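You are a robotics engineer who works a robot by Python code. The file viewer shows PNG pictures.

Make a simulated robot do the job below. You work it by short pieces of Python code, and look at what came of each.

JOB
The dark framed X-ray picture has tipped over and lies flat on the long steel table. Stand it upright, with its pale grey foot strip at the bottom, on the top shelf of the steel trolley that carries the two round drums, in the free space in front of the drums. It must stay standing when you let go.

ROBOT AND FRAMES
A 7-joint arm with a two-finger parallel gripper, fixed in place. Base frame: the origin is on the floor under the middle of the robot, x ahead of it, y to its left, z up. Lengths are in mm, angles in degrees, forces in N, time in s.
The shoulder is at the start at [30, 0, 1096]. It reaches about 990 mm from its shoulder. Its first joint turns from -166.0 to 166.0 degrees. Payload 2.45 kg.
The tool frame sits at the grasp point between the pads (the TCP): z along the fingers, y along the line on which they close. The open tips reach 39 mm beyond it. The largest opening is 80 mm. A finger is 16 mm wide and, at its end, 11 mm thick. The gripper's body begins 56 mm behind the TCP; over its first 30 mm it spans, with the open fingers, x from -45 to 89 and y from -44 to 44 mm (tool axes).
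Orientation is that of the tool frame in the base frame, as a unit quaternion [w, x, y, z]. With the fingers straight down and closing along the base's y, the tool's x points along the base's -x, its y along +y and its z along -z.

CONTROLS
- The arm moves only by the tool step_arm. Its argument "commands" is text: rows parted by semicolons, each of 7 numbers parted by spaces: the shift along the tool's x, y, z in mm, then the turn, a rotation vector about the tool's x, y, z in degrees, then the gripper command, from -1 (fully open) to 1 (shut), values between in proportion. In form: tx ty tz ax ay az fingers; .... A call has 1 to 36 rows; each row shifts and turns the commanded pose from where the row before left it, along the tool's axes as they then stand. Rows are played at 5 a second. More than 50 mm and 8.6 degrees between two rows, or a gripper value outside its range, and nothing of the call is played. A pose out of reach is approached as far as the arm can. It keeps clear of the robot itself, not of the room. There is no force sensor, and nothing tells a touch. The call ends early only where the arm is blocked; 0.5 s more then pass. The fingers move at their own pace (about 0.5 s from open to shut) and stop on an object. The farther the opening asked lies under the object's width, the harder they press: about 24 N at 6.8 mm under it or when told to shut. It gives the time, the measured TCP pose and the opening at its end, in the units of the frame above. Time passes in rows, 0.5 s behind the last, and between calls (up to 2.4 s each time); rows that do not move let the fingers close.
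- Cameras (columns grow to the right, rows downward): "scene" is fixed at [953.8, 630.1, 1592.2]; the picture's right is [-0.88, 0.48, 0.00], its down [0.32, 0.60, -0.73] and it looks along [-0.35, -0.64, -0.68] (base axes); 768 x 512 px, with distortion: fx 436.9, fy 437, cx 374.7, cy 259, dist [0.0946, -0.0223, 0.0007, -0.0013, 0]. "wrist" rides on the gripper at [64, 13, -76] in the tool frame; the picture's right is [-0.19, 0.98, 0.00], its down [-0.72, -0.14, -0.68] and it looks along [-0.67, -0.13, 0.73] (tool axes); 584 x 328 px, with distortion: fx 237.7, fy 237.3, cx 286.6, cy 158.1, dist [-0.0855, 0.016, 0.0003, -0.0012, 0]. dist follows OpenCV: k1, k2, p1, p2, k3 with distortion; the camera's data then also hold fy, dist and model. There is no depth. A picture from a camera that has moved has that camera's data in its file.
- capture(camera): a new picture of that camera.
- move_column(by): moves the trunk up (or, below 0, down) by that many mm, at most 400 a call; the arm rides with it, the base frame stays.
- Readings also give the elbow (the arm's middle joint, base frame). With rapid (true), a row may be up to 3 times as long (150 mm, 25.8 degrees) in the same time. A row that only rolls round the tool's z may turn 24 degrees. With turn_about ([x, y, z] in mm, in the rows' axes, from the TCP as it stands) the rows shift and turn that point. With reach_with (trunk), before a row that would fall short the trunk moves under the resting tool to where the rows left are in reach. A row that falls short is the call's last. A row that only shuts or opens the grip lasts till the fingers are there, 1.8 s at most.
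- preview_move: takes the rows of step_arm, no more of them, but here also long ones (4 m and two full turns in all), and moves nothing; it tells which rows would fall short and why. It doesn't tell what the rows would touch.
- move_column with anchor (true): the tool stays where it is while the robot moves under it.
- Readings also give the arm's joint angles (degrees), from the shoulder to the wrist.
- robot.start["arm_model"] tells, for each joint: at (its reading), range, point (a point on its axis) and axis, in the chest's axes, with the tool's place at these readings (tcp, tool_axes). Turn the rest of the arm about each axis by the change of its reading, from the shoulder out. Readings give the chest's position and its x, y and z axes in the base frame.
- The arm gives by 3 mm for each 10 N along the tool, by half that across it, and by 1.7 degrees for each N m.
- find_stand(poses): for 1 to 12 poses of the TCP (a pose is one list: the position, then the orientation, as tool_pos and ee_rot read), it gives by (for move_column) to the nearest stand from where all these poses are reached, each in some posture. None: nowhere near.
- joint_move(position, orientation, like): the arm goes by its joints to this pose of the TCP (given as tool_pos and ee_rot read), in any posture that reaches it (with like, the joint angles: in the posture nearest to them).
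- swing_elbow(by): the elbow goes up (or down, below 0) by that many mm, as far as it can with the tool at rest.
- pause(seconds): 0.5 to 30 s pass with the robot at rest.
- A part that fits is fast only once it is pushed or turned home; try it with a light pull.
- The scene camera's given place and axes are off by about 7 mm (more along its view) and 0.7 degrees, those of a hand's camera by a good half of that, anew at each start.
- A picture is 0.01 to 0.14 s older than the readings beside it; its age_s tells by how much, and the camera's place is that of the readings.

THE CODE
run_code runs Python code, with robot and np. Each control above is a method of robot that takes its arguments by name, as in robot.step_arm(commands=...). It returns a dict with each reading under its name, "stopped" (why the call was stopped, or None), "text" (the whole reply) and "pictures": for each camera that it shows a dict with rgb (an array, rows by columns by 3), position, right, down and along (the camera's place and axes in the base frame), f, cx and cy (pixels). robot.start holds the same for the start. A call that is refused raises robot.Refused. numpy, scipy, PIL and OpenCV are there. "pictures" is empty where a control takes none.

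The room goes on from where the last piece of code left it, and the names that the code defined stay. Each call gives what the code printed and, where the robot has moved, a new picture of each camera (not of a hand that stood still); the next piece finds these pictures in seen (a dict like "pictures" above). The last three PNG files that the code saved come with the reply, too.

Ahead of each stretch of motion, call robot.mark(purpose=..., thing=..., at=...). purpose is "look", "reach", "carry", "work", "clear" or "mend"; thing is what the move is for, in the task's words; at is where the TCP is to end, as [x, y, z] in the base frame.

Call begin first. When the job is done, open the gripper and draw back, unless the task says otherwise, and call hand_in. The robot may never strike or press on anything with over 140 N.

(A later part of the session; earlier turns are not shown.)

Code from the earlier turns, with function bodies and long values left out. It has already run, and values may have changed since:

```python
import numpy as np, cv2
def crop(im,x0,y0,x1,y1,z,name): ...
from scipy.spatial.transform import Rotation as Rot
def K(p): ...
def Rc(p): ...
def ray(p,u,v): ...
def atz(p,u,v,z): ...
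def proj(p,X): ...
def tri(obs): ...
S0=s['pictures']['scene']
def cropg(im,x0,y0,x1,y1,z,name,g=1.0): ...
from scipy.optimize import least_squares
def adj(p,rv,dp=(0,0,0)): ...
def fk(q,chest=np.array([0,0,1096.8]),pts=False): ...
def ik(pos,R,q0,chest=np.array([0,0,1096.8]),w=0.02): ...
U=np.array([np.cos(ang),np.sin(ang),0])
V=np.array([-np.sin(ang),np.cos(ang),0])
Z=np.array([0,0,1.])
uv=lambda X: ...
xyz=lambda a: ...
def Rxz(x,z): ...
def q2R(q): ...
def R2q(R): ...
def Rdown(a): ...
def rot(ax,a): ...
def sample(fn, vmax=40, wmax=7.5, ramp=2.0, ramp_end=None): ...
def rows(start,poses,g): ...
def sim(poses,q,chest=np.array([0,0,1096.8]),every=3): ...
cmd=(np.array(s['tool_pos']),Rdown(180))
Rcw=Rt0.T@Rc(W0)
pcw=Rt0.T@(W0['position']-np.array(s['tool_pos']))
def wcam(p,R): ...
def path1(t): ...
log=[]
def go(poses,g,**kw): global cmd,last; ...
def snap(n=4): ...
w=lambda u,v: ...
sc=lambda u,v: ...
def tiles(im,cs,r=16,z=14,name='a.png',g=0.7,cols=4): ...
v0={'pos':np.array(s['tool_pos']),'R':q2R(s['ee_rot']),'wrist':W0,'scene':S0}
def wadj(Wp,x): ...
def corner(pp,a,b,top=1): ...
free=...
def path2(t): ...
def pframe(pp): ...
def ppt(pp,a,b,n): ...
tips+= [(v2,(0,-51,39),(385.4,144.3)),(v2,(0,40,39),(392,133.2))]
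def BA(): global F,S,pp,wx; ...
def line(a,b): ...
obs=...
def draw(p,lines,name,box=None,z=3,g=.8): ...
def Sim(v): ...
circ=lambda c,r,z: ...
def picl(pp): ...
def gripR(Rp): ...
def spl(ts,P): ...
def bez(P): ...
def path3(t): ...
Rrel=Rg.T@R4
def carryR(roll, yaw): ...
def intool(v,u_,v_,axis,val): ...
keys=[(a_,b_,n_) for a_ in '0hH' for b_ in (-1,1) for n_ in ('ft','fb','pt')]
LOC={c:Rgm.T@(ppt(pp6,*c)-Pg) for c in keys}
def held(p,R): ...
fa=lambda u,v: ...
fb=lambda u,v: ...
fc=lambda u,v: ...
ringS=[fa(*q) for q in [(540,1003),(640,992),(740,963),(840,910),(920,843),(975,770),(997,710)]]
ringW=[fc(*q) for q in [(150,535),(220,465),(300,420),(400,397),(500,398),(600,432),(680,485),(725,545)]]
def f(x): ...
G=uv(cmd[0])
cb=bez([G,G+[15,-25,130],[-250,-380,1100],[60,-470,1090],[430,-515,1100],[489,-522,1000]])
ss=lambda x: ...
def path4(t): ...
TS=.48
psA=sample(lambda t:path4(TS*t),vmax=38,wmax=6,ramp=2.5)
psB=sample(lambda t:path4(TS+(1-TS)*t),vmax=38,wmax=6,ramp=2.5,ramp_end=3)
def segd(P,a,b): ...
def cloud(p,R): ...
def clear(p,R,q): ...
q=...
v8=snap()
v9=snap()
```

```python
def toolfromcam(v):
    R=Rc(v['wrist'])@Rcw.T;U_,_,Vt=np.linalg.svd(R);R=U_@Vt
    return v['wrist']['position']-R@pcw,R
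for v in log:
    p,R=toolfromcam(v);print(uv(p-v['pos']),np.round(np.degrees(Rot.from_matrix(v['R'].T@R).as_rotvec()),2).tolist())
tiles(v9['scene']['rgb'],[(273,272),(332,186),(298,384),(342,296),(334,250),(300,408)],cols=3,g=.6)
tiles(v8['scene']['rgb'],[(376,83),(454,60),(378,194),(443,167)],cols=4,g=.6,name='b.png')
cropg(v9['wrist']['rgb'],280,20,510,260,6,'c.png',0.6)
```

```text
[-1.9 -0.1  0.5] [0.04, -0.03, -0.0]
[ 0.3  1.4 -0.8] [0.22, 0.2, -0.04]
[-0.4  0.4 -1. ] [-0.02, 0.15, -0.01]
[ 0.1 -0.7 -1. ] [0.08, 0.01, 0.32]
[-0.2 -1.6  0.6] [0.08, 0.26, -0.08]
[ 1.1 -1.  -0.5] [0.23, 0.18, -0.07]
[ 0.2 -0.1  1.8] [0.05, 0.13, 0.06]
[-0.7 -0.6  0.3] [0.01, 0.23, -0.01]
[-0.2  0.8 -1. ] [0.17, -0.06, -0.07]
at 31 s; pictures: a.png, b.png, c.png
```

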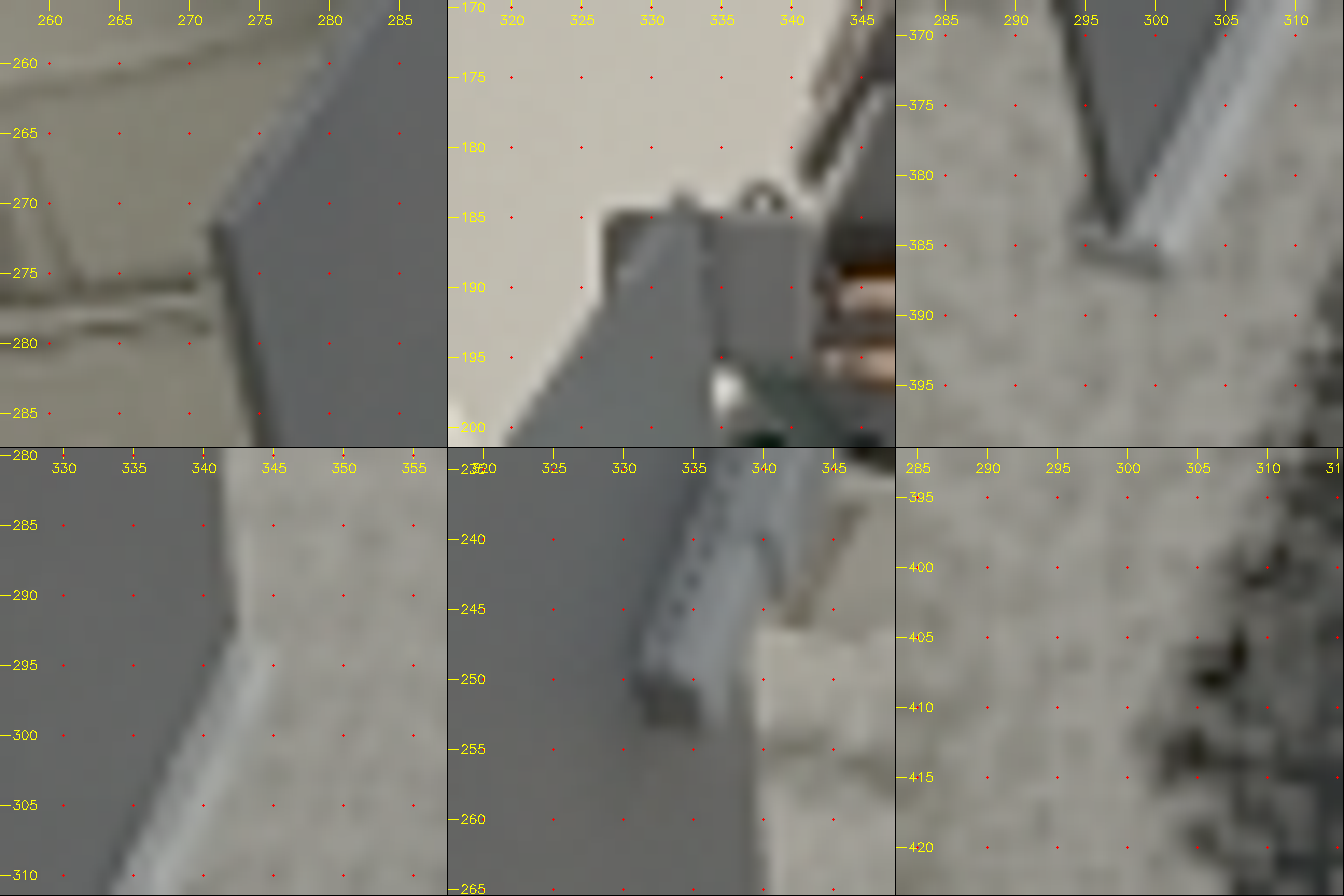

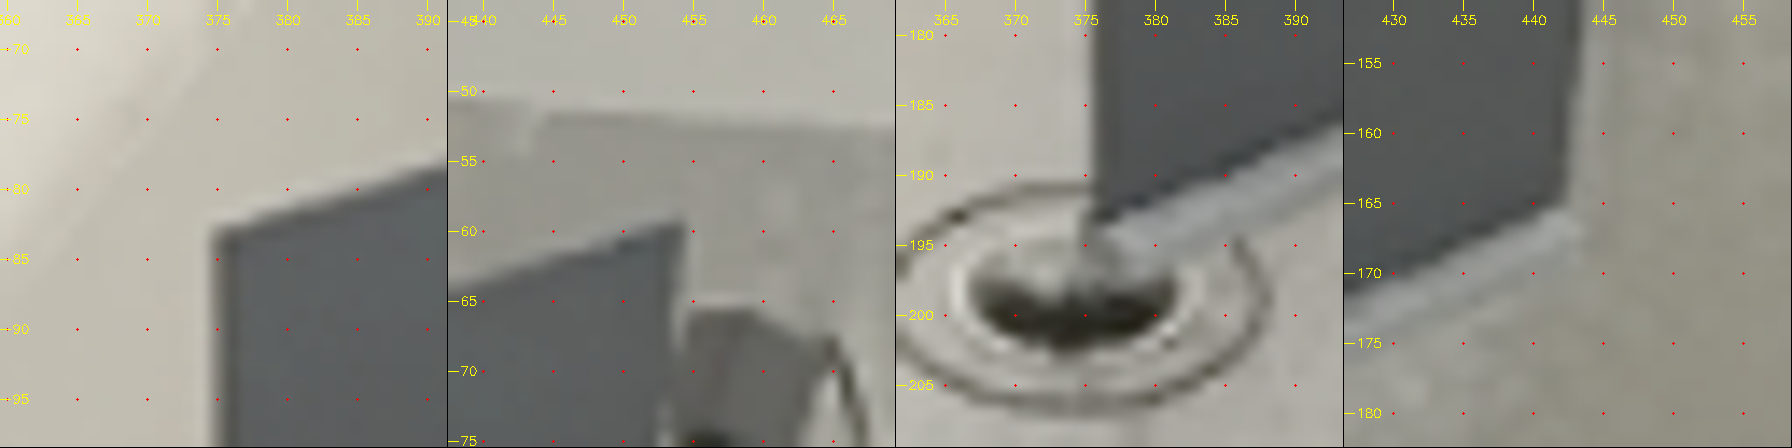

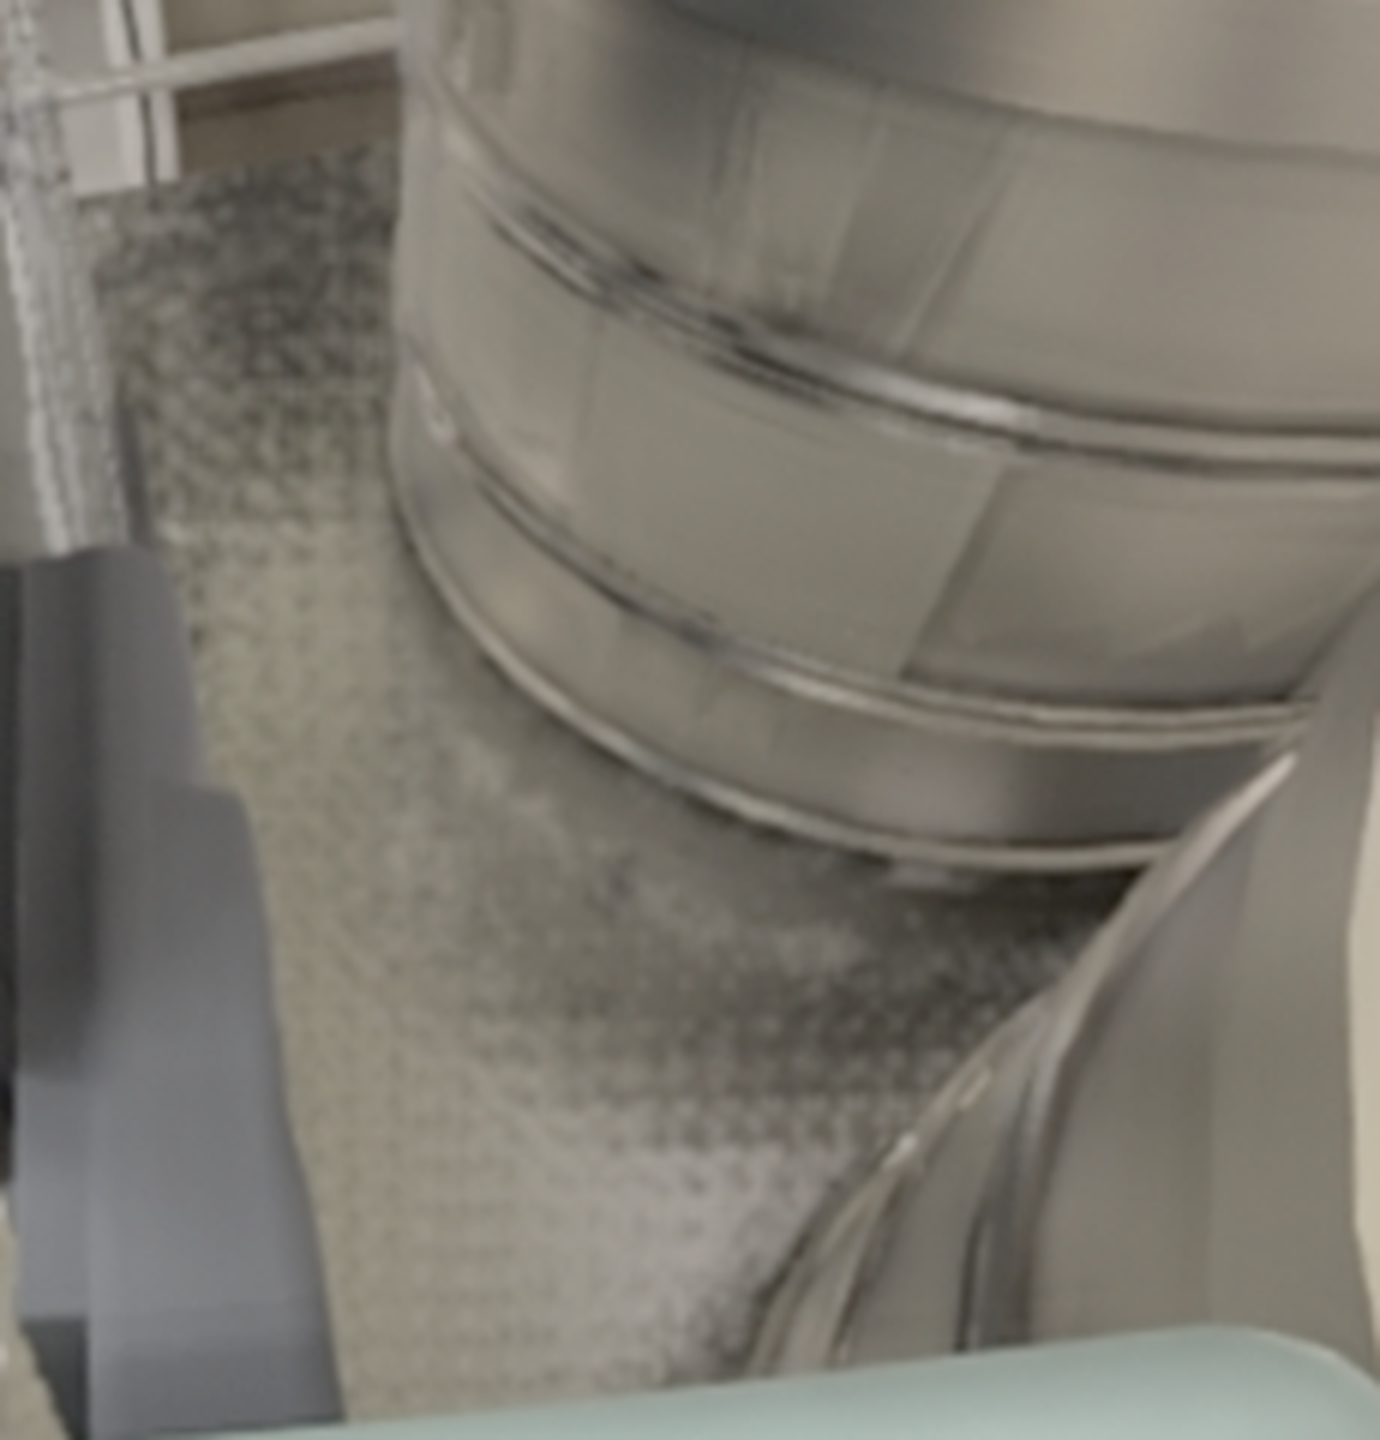

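```python
f9=lambda u,v:(280+(u+.5)/6-.5,20+(v+.5)/6-.5)
ring2W=[f9(*q) for q in [(392,480),(420,560),(490,662),(600,748),(740,820),(880,860),(1020,874),(1130,870)]]
ring2S=[fb(*q) for q in [(562,460),(543,560),(480,680),(350,822),(180,910),(0,945)]]+[(u/4-.5,330+v/4-.5) for u,v in [(720,468),(640,462),(580,440)]]
ring1W9=[f9(*q) for q in [(748,1340),(790,1255)]]
hobs=[(v8,('H',-1,'pt'),(375.7,83.3)),(v8,('H',1,'pt'),(454.3,59.3)),(v8,('h',-1,'pt'),(376.2,193.6)),(v8,('h',1,'pt'),(442.4,164.9)),
(v9,('H',-1,'pt'),(273,272)),(v9,('H',1,'pt'),(333.2,183.8)),(v9,('h',-1,'pt'),(298,384.5)),(v9,('h',1,'pt'),(342.5,292.7)),(v9,('0',-1,'ft'),(300.8,387.7)),(v9,('0',-1,'fb'),(294.2,386))]
def tp(v):
    p,R=toolfromcam(v);return (p+v['pos'])/2,Rot.from_matrix([R,v['R']]).mean().as_matrix()
TP={id(v):tp(v) for v in (v8,v9)}
def inhand(h,dims,c):
    # h: a of TCP, depth of TCP from near edge, y offset of back face, in-plane angle, two out-of-plane angles
    Wd,H,hh,f_,st=dims
    A={'0':0,'h':hh,'H':H}[c[0]];N={'ft':0,'fb':-f_,'pt':-st}[c[2]]
    x=np.array([A-h[0],c[1]*Wd/2-(Wd/2-h[1]),N+st+h[2]])
    return Rot.from_rotvec(np.radians([h[4],h[3],h[5]])).as_matrix()@Rrel@x
def BA2():
    ks=list(free)
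    def f(x):
        Sx=adj(S0,x[:3],Rc(S0)@x[3:6]);r=[x[:3]/.5,x[3:6]/[4,4,7],x[6:9]/.35,x[9:12]/2.5]
        cam=lambda v:Sx if v is None else wadj(v['wrist'],x[6:12])
        for v,c,o in obs:r.append((proj(cam(v),ppt(x[12:22],*c))[0]-o)/(.6 if v is None else 1.3))
        for v,c,o in tips:r.append((proj(Sx,v['pos']+v['R']@np.array(c))[0]-o)/.7)
        for i,k in enumerate(ks):
            for v,o in free[k]:r.append((proj(cam(v),x[22+3*i:25+3*i])[0]-o)/(.6 if v is None else 1.))
        h=x[31:37];r.append((h-[181,29,2,0,0,0])/[4,3,.7,1.5,.5,.7])
        for v,c,o in hobs:
            p,R=TP[id(v)];r.append((proj(Sx,p+R@inhand(h,x[17:22],c))[0]-o)/.6)
        d=x[37:43]
        for v,L,c in ((None,ringS,d[:2]),(v0,ringW,d[:2]),(None,ring2S,d[2:4]),(v9,ring2W,d[2:4])):
            r.append(np.array([np.linalg.norm(uv(atz(cam(v),*q,d[5]))[:2]-c)-d[4] for q in L])/1.8)
        return np.concatenate(r)
    x0=np.r_[.47,-.48,.2,-2,.6,-6,wx,pp,np.ravel([F[k] for k in ks]),181,29,2,0,0,0,401,-742,720,-742,146,767]
    r=least_squares(f,x0,x_scale='jac');x=r.x;sd=np.sqrt(np.diag(np.linalg.inv(r.jac.T@r.jac)))
    print('cams',np.round(x[:12],2).tolist());print('pic',x[12:22]);print('hand',np.round(x[31:37],2).tolist(),np.round(sd[31:37],2).tolist());print('drums',x[37:43],sd[37:43]);print(r.fun)
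    return x
x=BA2();S=adj(S0,x[:3],Rc(S0)@x[3:6]);wx=x[6:12];hh=x[31:37];dims=x[17:22];ZS=x[42]
LOC={c:inhand(hh,dims,c) for c in keys}
p,R=TP[id(v9)]
for c in [('0',-1,'ft'),('0',-1,'fb'),('0',1,'ft'),('0',1,'fb'),('h',-1,'pt'),('H',-1,'pt'),('h',1,'pt'),('H',1,'pt')]:print(c,uv(p+R@LOC[c]))
draw(Sim(v9),held(p,R),'a.png',(250,170,400,430),5,g=.7)
```

```text
cams [0.45, -0.57, 0.48, -1.66, 1.85, -13.81, 0.19, 0.33, -0.09, 1.81, -0.28, 3.3]
pic [-152.2 -450.2  815.5    0.1    1.1  258.3  317.2   11.1   16.5    6.5]
hand [181.89, 29.18, 1.91, 0.39, 0.05, 0.0] [1.71, 1.44, 0.62, 0.23, 0.24, 0.26]
drums [ 400.9 -745.3  725.8 -744.2  146.5  768.4] [1.1 1.4 1.5 1.4 1.3 2. ]
[ 0.9 -1.1  1.  -0.4  0.5 -2.   0.6  0.9 -0.3  0.7 -0.1  1.3  0.1  0.1
  0.5  0.2  0.6 -0.1 -0.6  0.1  0.4 -0.5  0.1 -0.6  0.2 -0.1 -0.4 -0.
 -0.3 -0.1  1.2 -0.3  0.1 -0.8  1.1  0.5  1.2 -0.1 -0.9  0.5 -0.3 -0.1
 -0.5  0.1  0.4  0.3 -0.4  0.7 -0.2  0.7 -0.1 -0.8  0.  -0.1  0.4 -0.1
  0.3 -0.   1.   0.4  0.8  0.3 -0.8 -0.2 -0.9  0.4 -0.7  0.2 -0.7 -0.4
  0.  -0.1  0.  -0.1 -0.2 -0.1  0.2 -0.3  0.2  0.2 -0.1  0.2  0.2  0.1
 -0.1  0.3  0.1  0.   0.  -0.1  0.2 -0.2  0.5  0.   0.1 -0.1 -0.1  0.1
  0.2 -0.  -0.5 -0.5  0.   0.   1.   0.7 -0.7  0.2  0.3  0.2  0.  -0.6
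 -0.7  0.3  1.1 -0.1 -0.6  0.1  0.3  0.5 -0.7 -0.4  0.2  0.3 -0.2 -0.4
  1.3  0.4 -0.1 -0.7 -0.3  0.3 -0.3 -0.4  0.  -0.3  0.1  0.2 -0.1  0.1]
('0', -1, 'ft') [ 719.6 -512.3  819.7]
('0', -1, 'fb') [ 719.6 -528.8  819.7]
('0', 1, 'ft') [ 461.3 -511.6  817.6]
('0', 1, 'fb') [ 461.3 -528.1  817.6]
('h', -1, 'pt') [ 719.5 -518.8  830.8]
('H', -1, 'pt') [ 717.  -518.2 1136.9]
('h', 1, 'pt') [ 461.2 -518.   828.7]
('H', 1, 'pt') [ 458.7 -517.4 1134.8]
at 31 s; pictures: a.png
```

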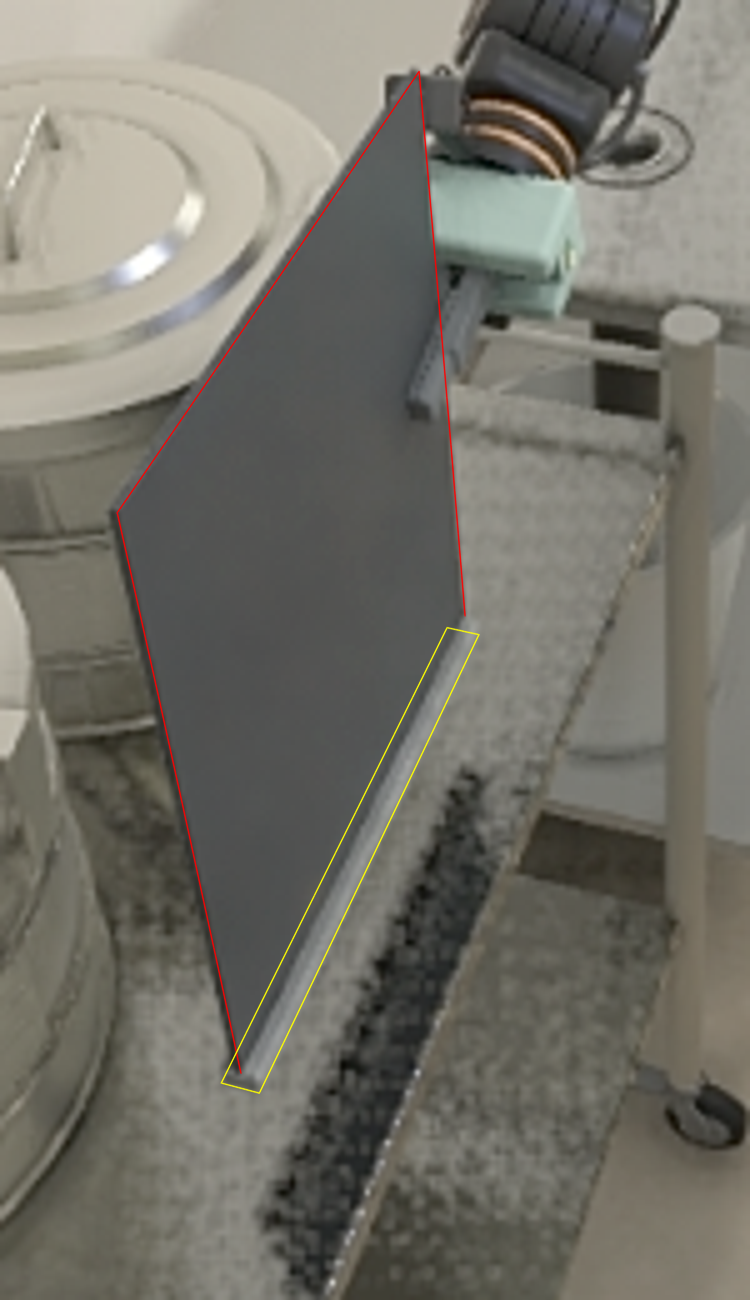

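```python
Rp=rot(V,0.4)@cmd[1]
print('far-near dz after levelling',(rot(V,0.4)@R@(LOC[('0',-1,'ft')]-LOC[('0',1,'ft')]))[2])
a0=cmd;tgt=(xyz([489,-524,949.0]),Rp)
fr_=[.12,.34,.56,.74,.86,.93,.975,1.0]
ps=[(xyz([489,-522-2*min(1,f/.74),1000-51*f]),line(a0,tgt)(min(1,f/.74))[1]) for f in fr_]
robot.mark(purpose='carry',thing='X-ray picture',at=tgt[0].tolist())
go(ps,1)
v10=snap(6)
p,R=tp(v10);print(uv(p),[uv(p+R@LOC[c]) for c in [('0',-1,'ft'),('0',1,'ft'),('H',-1,'pt'),('h',-1,'pt')]])
draw(Sim(v10),held(p,R),'a.png',(250,180,400,440),5,g=.7)
cropg(v10['scene']['rgb'],280,365,340,425,18,'b.png',.6)
cropg(v10['wrist']['rgb'],240,40,380,180,8,'c.png',.6)
```

```text
far-near dz after levelling 0.3149921283324084
stopped None t 32.8 uvz [ 489.3 -522.4  951.3] err [0.3 1.6 2.3] roterr(tool) [-0.15, 0.22, -0.11] w 4.1 q [40.6, 59.2, 33.9, 97.0, 92.1, 40.7, 24.6] chest [1.0, 0.4, 1096.9] elbow [  71.6 -381.9 1275.5]
[ 489.1 -522.5  950.8] [array([ 719.1, -514.5,  770. ]), array([ 460.8, -514.6,  768.7]), array([ 717.6, -520.2, 1087.2]), array([ 719.1, -520.9,  781.1])]
at 33 s; pictures: scene, wrist, a.png, b.png, c.png
```

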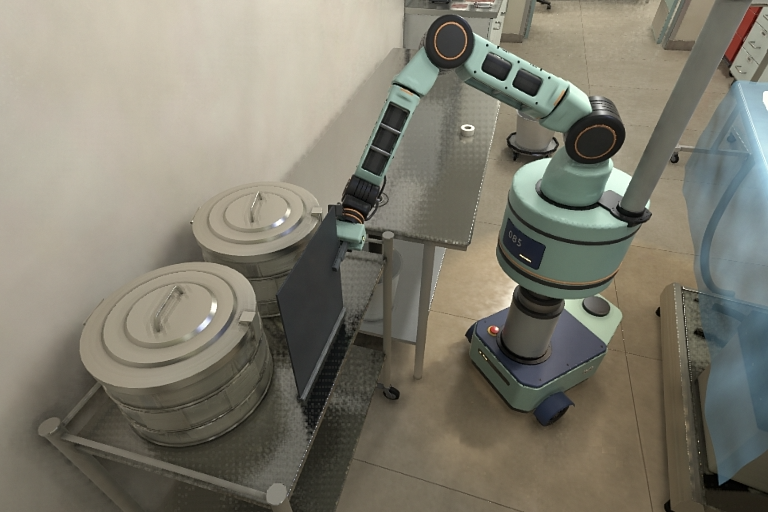

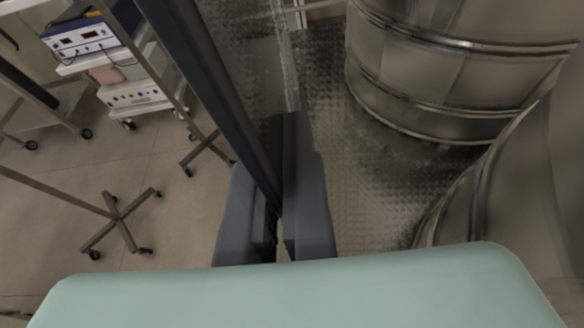

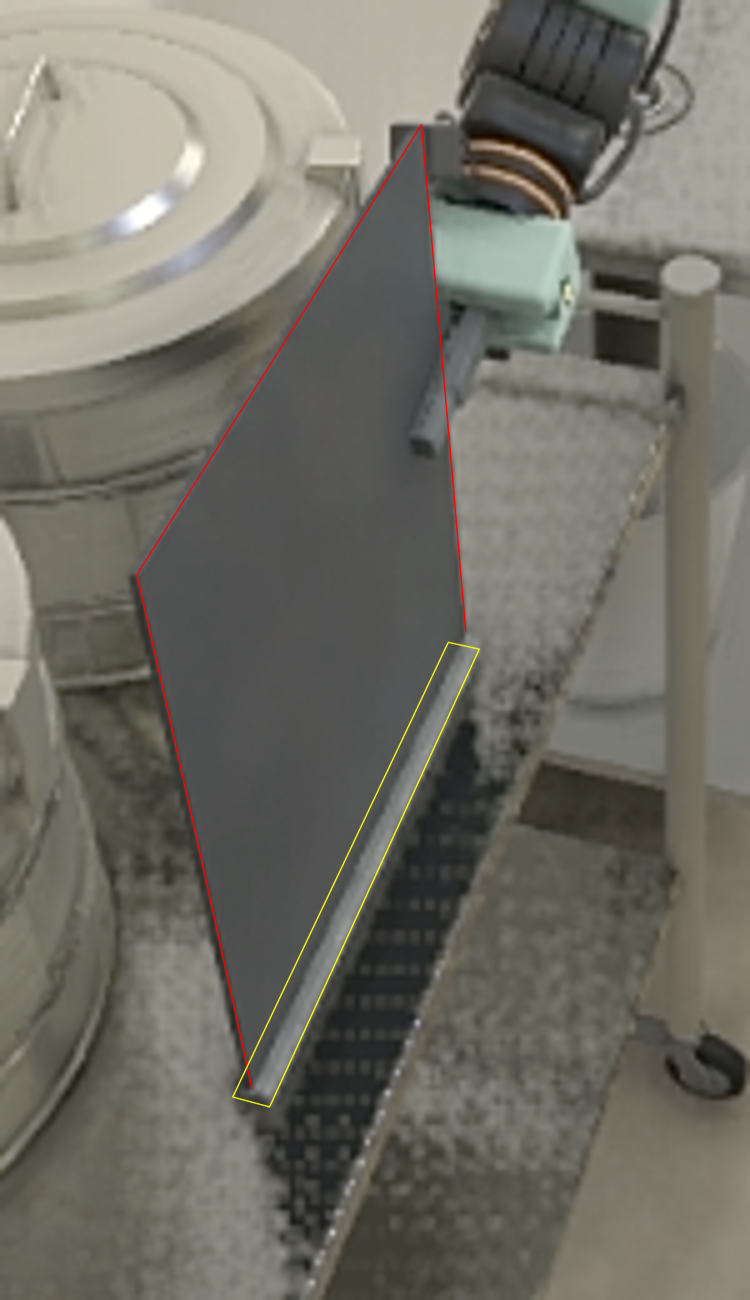

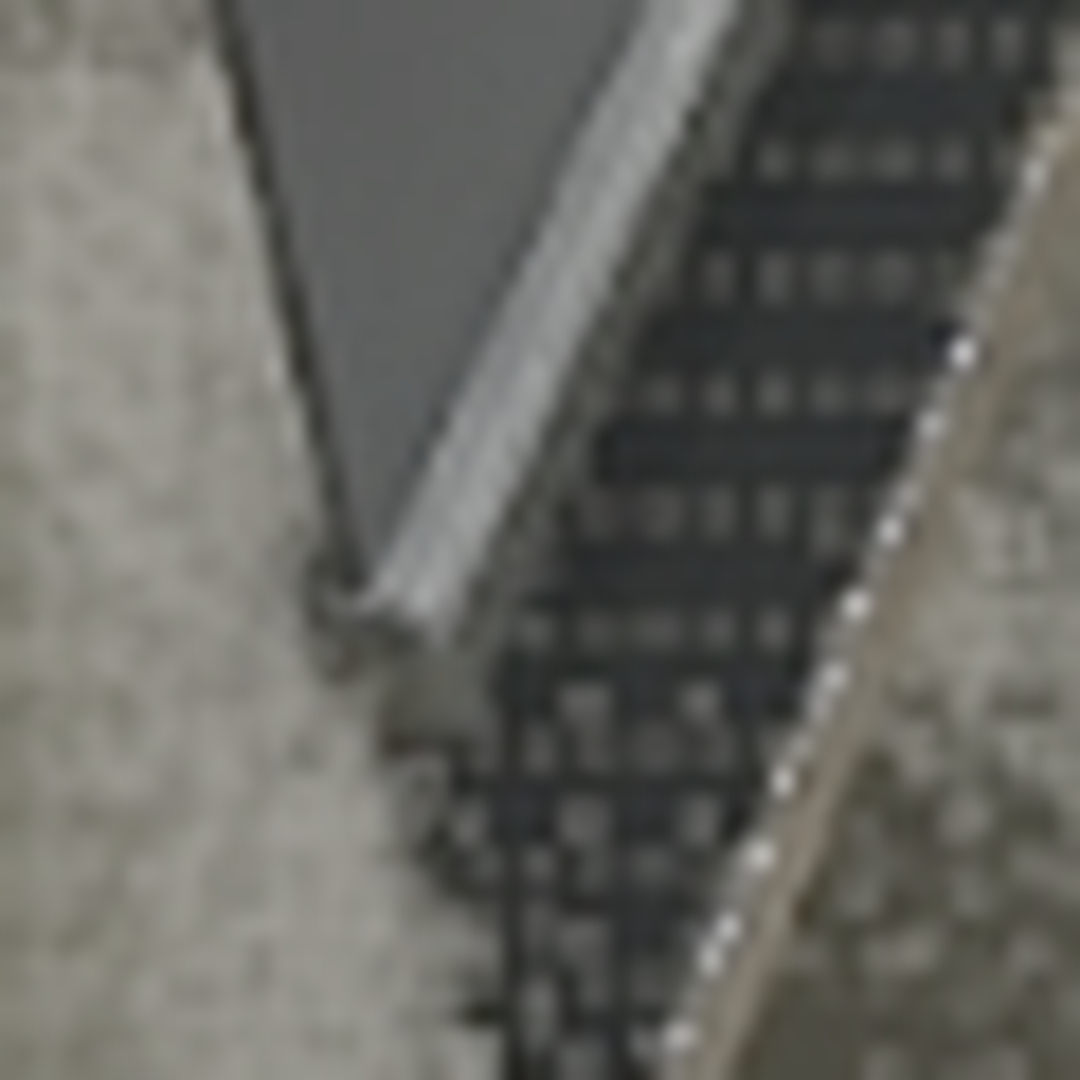

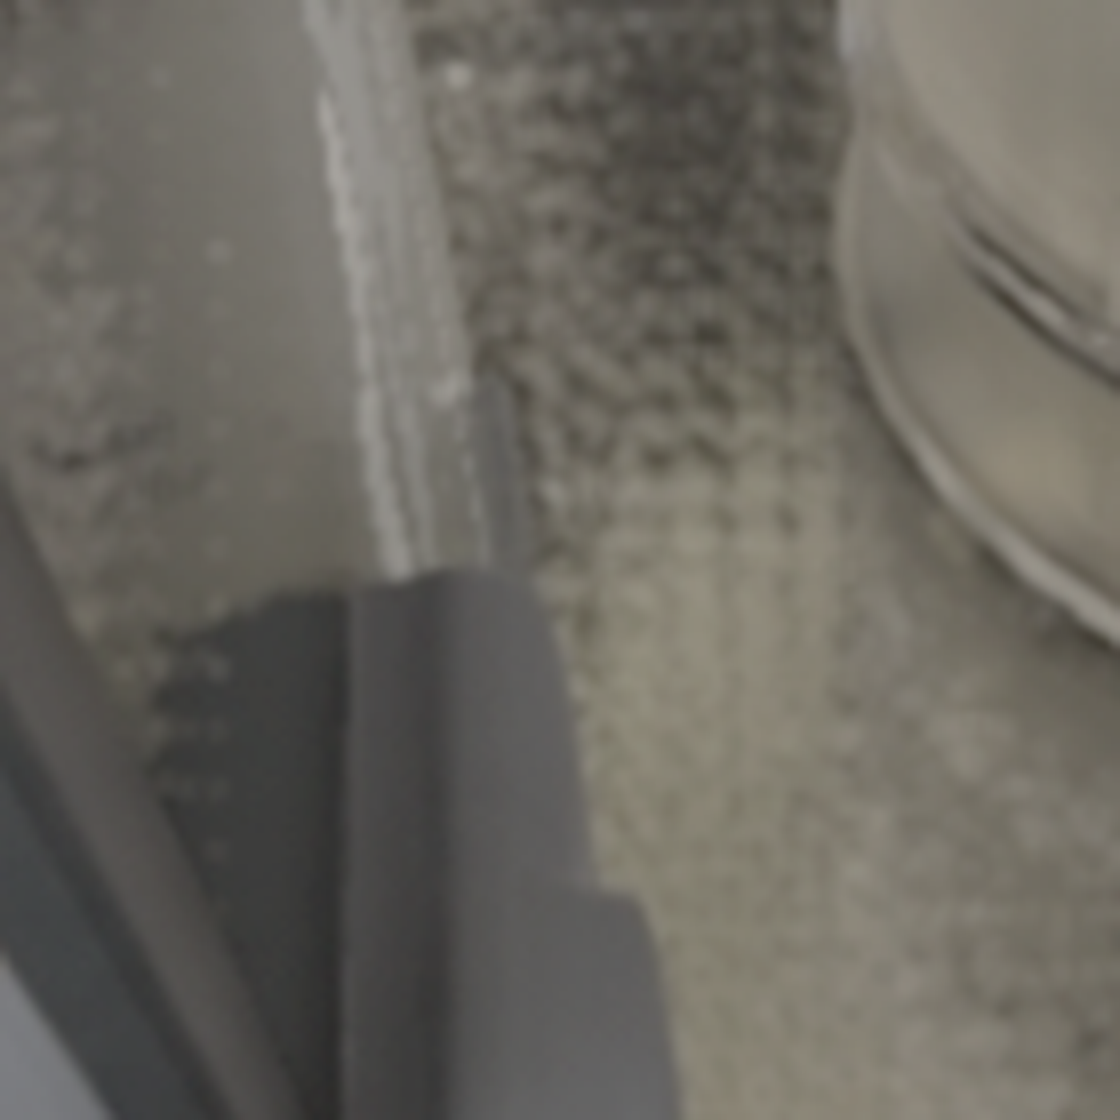

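```python
from scipy.ndimage import map_coordinates
g=v10['scene']['rgb'].astype(float).mean(2)
A_=p+R@LOC[('0',-1,'ft')];B_=p+R@LOC[('0',1,'ft')]
dz=np.arange(30,-36,-2.5)
for t0,t1 in ((.05,.35),(.35,.65),(.65,.9)):
    prof=[]
    for d in dz:
        P=np.array([A_+(B_-A_)*t+Z*d for t in np.linspace(t0,t1,40)]);q=proj(S,P)
        prof.append(map_coordinates(g,[q[:,1],q[:,0]],order=3).mean())
    print([(float(a),int(b)) for a,b in zip(dz,prof)])
# drum ring seen from the two heights
W10=v10['wrist'];cropg(W10['rgb'],280,20,510,260,6,'c.png',0.6)
print(np.round(np.degrees(Rot.from_matrix(cmd[1].T@R).as_rotvec()),2).tolist(),uv(p-cmd[0]))
pq,Rq=tp(v9);print(np.round(np.degrees(Rot.from_matrix(a0[1].T@Rq).as_rotvec()),2).tolist(),uv(pq-a0[0]))
```

```text
[(30.0, 49), (27.5, 64), (25.0, 79), (22.5, 88), (20.0, 89), (17.5, 90), (15.0, 95), (12.5, 102), (10.0, 108), (7.5, 108), (5.0, 104), (2.5, 96), (0.0, 81), (-2.5, 61), (-5.0, 43), (-7.5, 33), (-10.0, 32), (-12.5, 34), (-15.0, 36), (-17.5, 34), (-20.0, 30), (-22.5, 25), (-25.0, 20), (-27.5, 18), (-30.0, 17), (-32.5, 17), (-35.0, 18)]
[(30.0, 51), (27.5, 63), (25.0, 78), (22.5, 87), (20.0, 89), (17.5, 90), (15.0, 94), (12.5, 101), (10.0, 107), (7.5, 109), (5.0, 106), (2.5, 98), (0.0, 84), (-2.5, 65), (-5.0, 48), (-7.5, 37), (-10.0, 33), (-12.5, 35), (-15.0, 37), (-17.5, 35), (-20.0, 32), (-22.5, 27), (-25.0, 23), (-27.5, 20), (-30.0, 18), (-32.5, 18), (-35.0, 17)]
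[(30.0, 54), (27.5, 67), (25.0, 80), (22.5, 88), (20.0, 92), (17.5, 93), (15.0, 96), (12.5, 102), (10.0, 107), (7.5, 109), (5.0, 107), (2.5, 99), (0.0, 85), (-2.5, 68), (-5.0, 52), (-7.5, 41), (-10.0, 38), (-12.5, 38), (-15.0, 38), (-17.5, 36), (-20.0, 31), (-22.5, 26), (-25.0, 22), (-27.5, 18), (-30.0, 17), (-32.5, 16), (-35.0, 16)]
[-0.06, 0.28, -0.14] [0.1 1.5 1.8]
[-0.24, 0.08, -0.07] [ 0.   2.3 -0.3]
at 33 s; pictures: c.png
```

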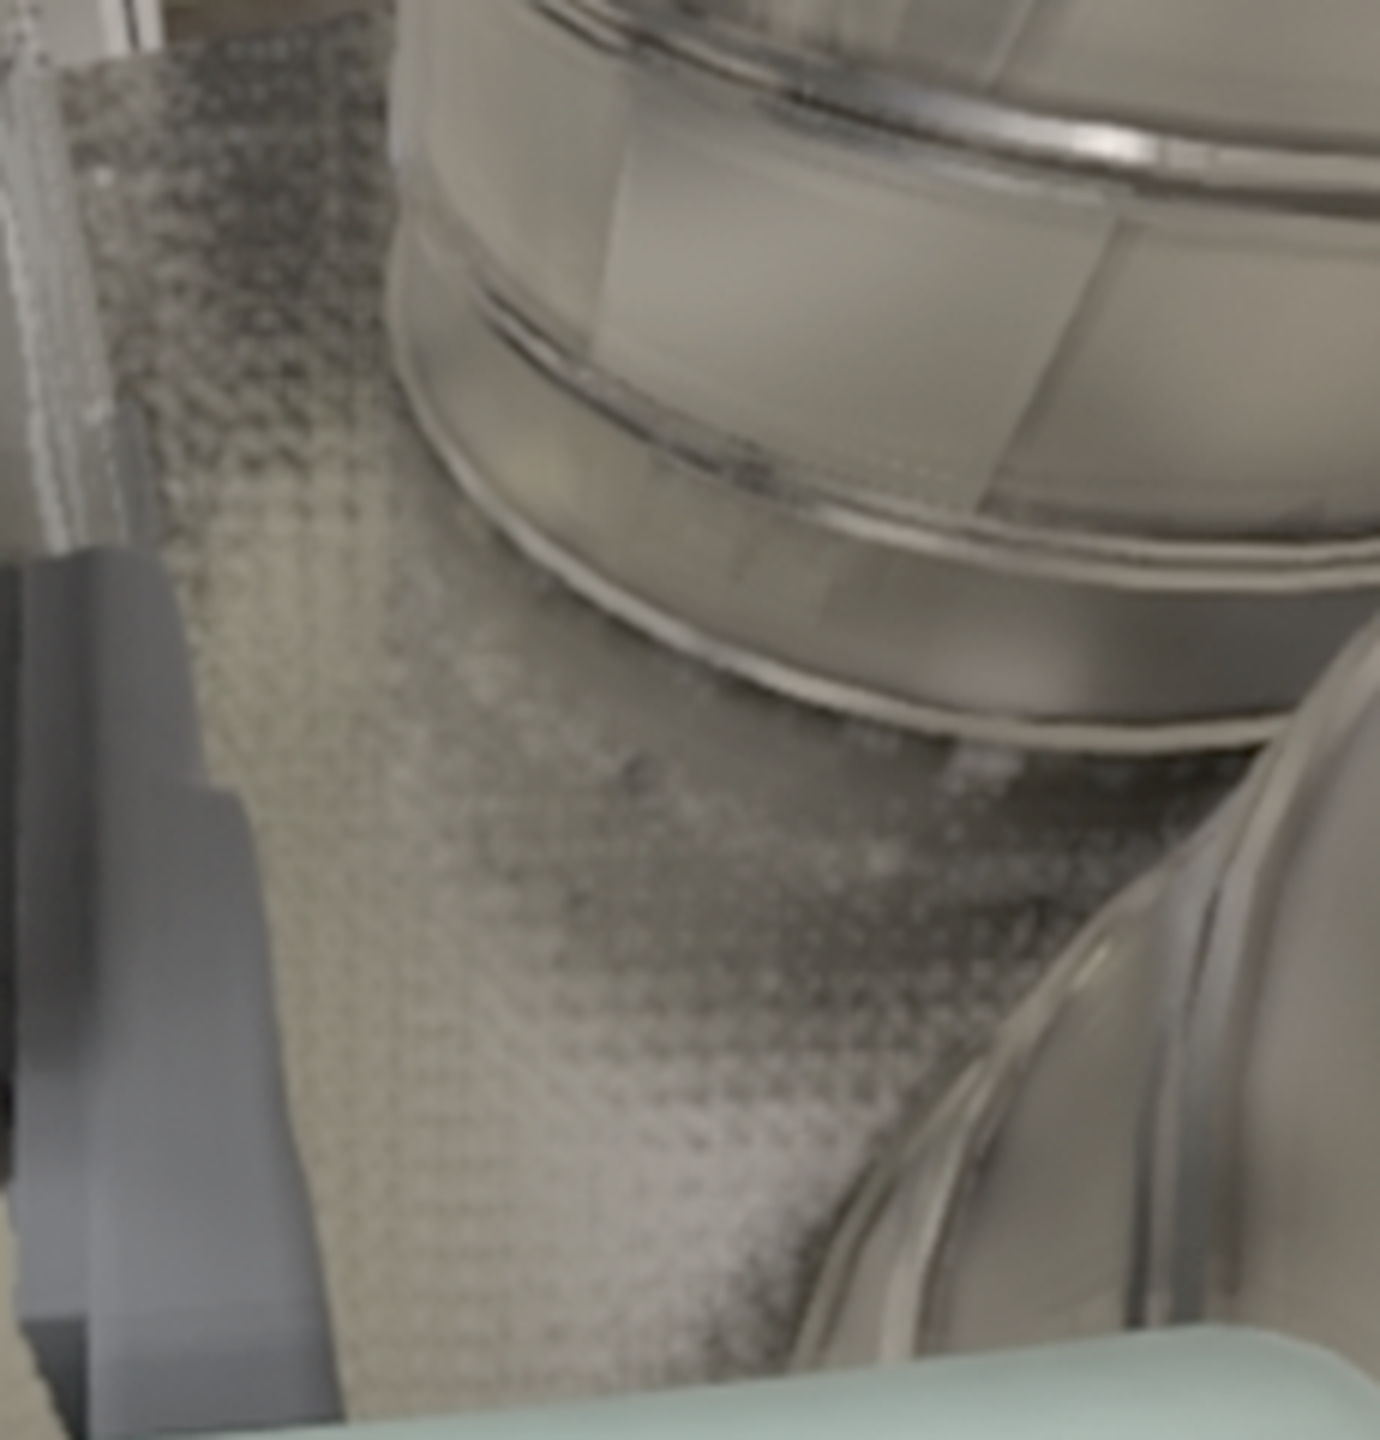

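```python
def prof(v,pR):
    p,R=pR;g=v['scene']['rgb'].astype(float).mean(2)
    A_=p+R@LOC[('0',-1,'ft')];B_=p+R@LOC[('0',1,'ft')]
    out=[]
    for d in dz:
        P=np.array([A_+(B_-A_)*t+Z*d for t in np.linspace(.08,.85,80)]);q=proj(S,P)
        out.append(int(map_coordinates(g,[q[:,1],q[:,0]],order=3).mean()))
    return out
def shift(a,b,box):
    x0,y0,x1,y1=box
    f=lambda im:cv2.GaussianBlur(im.astype(np.float32).mean(2),(0,0),.7)[y0:y1,x0:x1].copy()
    M=np.eye(2,3,dtype=np.float32);_,M=cv2.findTransformECC(f(a),f(b),M,cv2.MOTION_TRANSLATION,(3,200,1e-7),None,1);return np.round(M[:,2],2).tolist()
tgt=(cmd[0]-Z*2.5,cmd[1])
robot.mark(purpose='carry',thing='X-ray picture',at=tgt[0].tolist())
go([(cmd[0]-Z*1.5,cmd[1]),tgt],1)
v11=snap(6)
p1,R1=tp(v11);print(uv(p1),np.round(np.degrees(Rot.from_matrix(cmd[1].T@R1).as_rotvec()),2).tolist())
print(dz);print(prof(v10,(p,R)));print(prof(v11,(p,R)))
print('scene hand',shift(v10['scene']['rgb'],v11['scene']['rgb'],(338,205,368,250)),'expected for 2.5 mm',np.round(proj(S,p-Z*2.5-U*80)-proj(S,p-U*80),2).tolist())
print('wrist drum',shift(v10['wrist']['rgb'],v11['wrist']['rgb'],(380,20,500,75)))
X=xyz([600,-670,900]);print('expected',np.round(proj(wcam(p-Z*2.5,R),X)-proj(wcam(p,R),X),2).tolist(),proj(wcam(p,R),X))
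cropg(v11['scene']['rgb'],280,365,340,425,18,'b.png',.6)
```

```text
stopped None t 33.4 uvz [ 488.1 -523.3  949.3] err [-0.9  0.7  2.8] roterr(tool) [-0.15, 0.22, -0.11] w 4.1 q [40.7, 59.3, 33.7, 96.9, 91.9, 40.8, 24.7] chest [0.7, 0.4, 1097.0] elbow [  69.6 -386.9 1276.5]
[ 488.5 -523.4  949.4] [-0.09, 0.25, -0.15]
[ 30.   27.5  25.   22.5  20.   17.5  15.   12.5  10.    7.5   5.    2.5
   0.   -2.5  -5.   -7.5 -10.  -12.5 -15.  -17.5 -20.  -22.5 -25.  -27.5
 -30.  -32.5 -35. ]
[51, 64, 79, 88, 90, 91, 95, 101, 107, 109, 105, 97, 83, 65, 47, 36, 34, 35, 36, 35, 31, 26, 22, 19, 18, 17, 17]
[59, 74, 85, 89, 90, 93, 99, 106, 109, 108, 101, 88, 71, 52, 39, 33, 33, 34, 31, 27, 22, 19, 17, 17, 17, 18, 18]
scene hand [-0.3700000047683716, 0.15000000596046448] expected for 2.5 mm [[0.06, 0.83]]
wrist drum [-1.4800000190734863, -1.659999966621399]
expected [[1.23, -2.69]] [[465.1  46.4]]
at 33 s; pictures: scene, wrist, b.png
```

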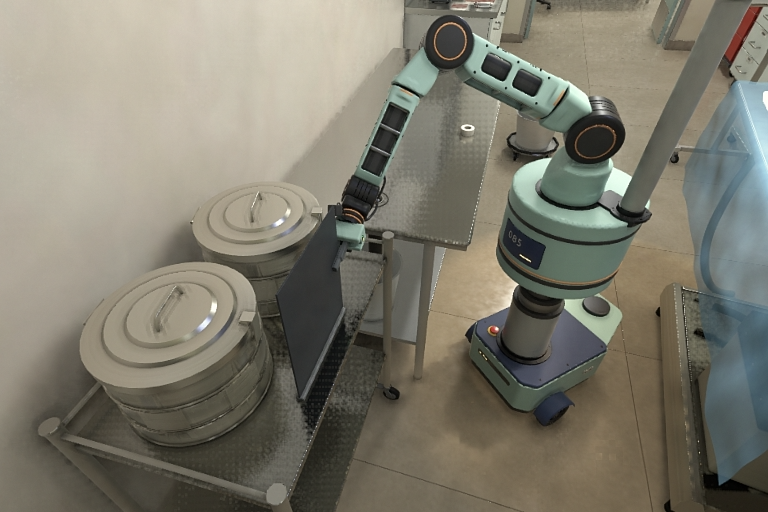

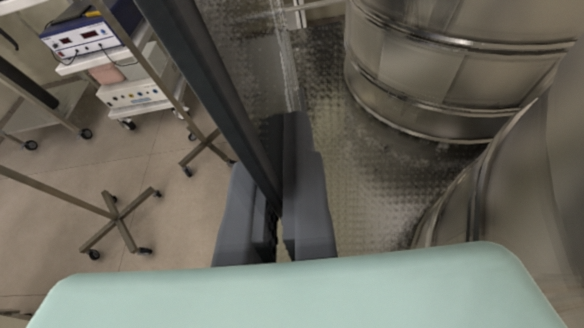

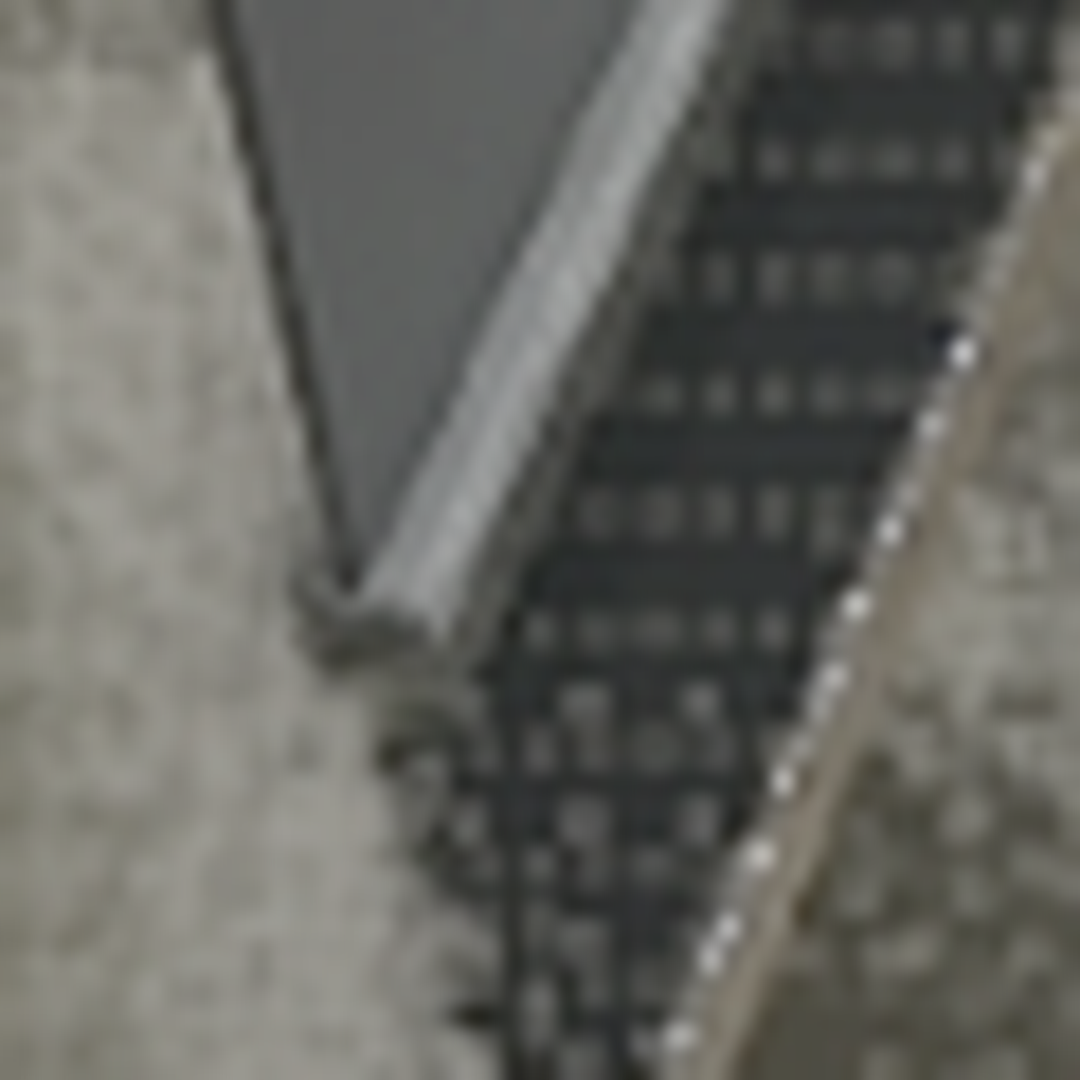

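```python
tgt=(cmd[0]-Z*3.5,cmd[1])
robot.mark(purpose='carry',thing='X-ray picture',at=tgt[0].tolist())
go([(cmd[0]-Z*2,cmd[1]),tgt],1)
v12=snap(6)
p2,R2=tp(v12);print(uv(p2),np.round(np.degrees(Rot.from_matrix(cmd[1].T@R2).as_rotvec()),2).tolist())
print(dz);print(prof(v11,(p,R)));print(prof(v12,(p,R)))
print('scene hand',shift(v11['scene']['rgb'],v12['scene']['rgb'],(338,205,368,250)))
print('scene foot far',shift(v11['scene']['rgb'],v12['scene']['rgb'],(292,385,308,401)),'top far',shift(v11['scene']['rgb'],v12['scene']['rgb'],(276,288,286,304)))
print('wrist drum',shift(v11['wrist']['rgb'],v12['wrist']['rgb'],(380,20,500,75)))
cropg(v12['scene']['rgb'],280,365,340,425,18,'b.png',.6)
draw(Sim(v12),held(p2,R2),'a.png',(250,180,400,440),5,g=.7)
```

```text
stopped None t 34.1 uvz [ 489.2 -522.7  949.6] err [0.2 1.3 6.6] roterr(tool) [-0.07, 0.05, -0.32] w 4.1 q [40.5, 59.3, 33.7, 96.9, 92.0, 40.7, 24.4] chest [-0.8, -0.5, 1097.5] elbow [  70.4 -383.4 1276.4]
[ 489.  -522.5  949.5] [-0.04, 0.13, -0.34]
[ 30.   27.5  25.   22.5  20.   17.5  15.   12.5  10.    7.5   5.    2.5
   0.   -2.5  -5.   -7.5 -10.  -12.5 -15.  -17.5 -20.  -22.5 -25.  -27.5
 -30.  -32.5 -35. ]
[59, 74, 85, 89, 90, 93, 99, 106, 109, 108, 101, 88, 71, 52, 39, 33, 33, 34, 31, 27, 22, 19, 17, 17, 17, 18, 18]
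[56, 70, 83, 88, 89, 91, 97, 103, 108, 108, 102, 90, 73, 54, 40, 34, 33, 33, 30, 26, 21, 18, 17, 17, 17, 18, 18]
scene hand [0.07999999821186066, 0.15000000596046448]
scene foot far [-0.0, 0.4300000071525574] top far [0.03999999910593033, 0.7300000190734863]
wrist drum [0.6200000047683716, 0.15000000596046448]
at 34 s; pictures: scene, wrist, b.png, a.png
```

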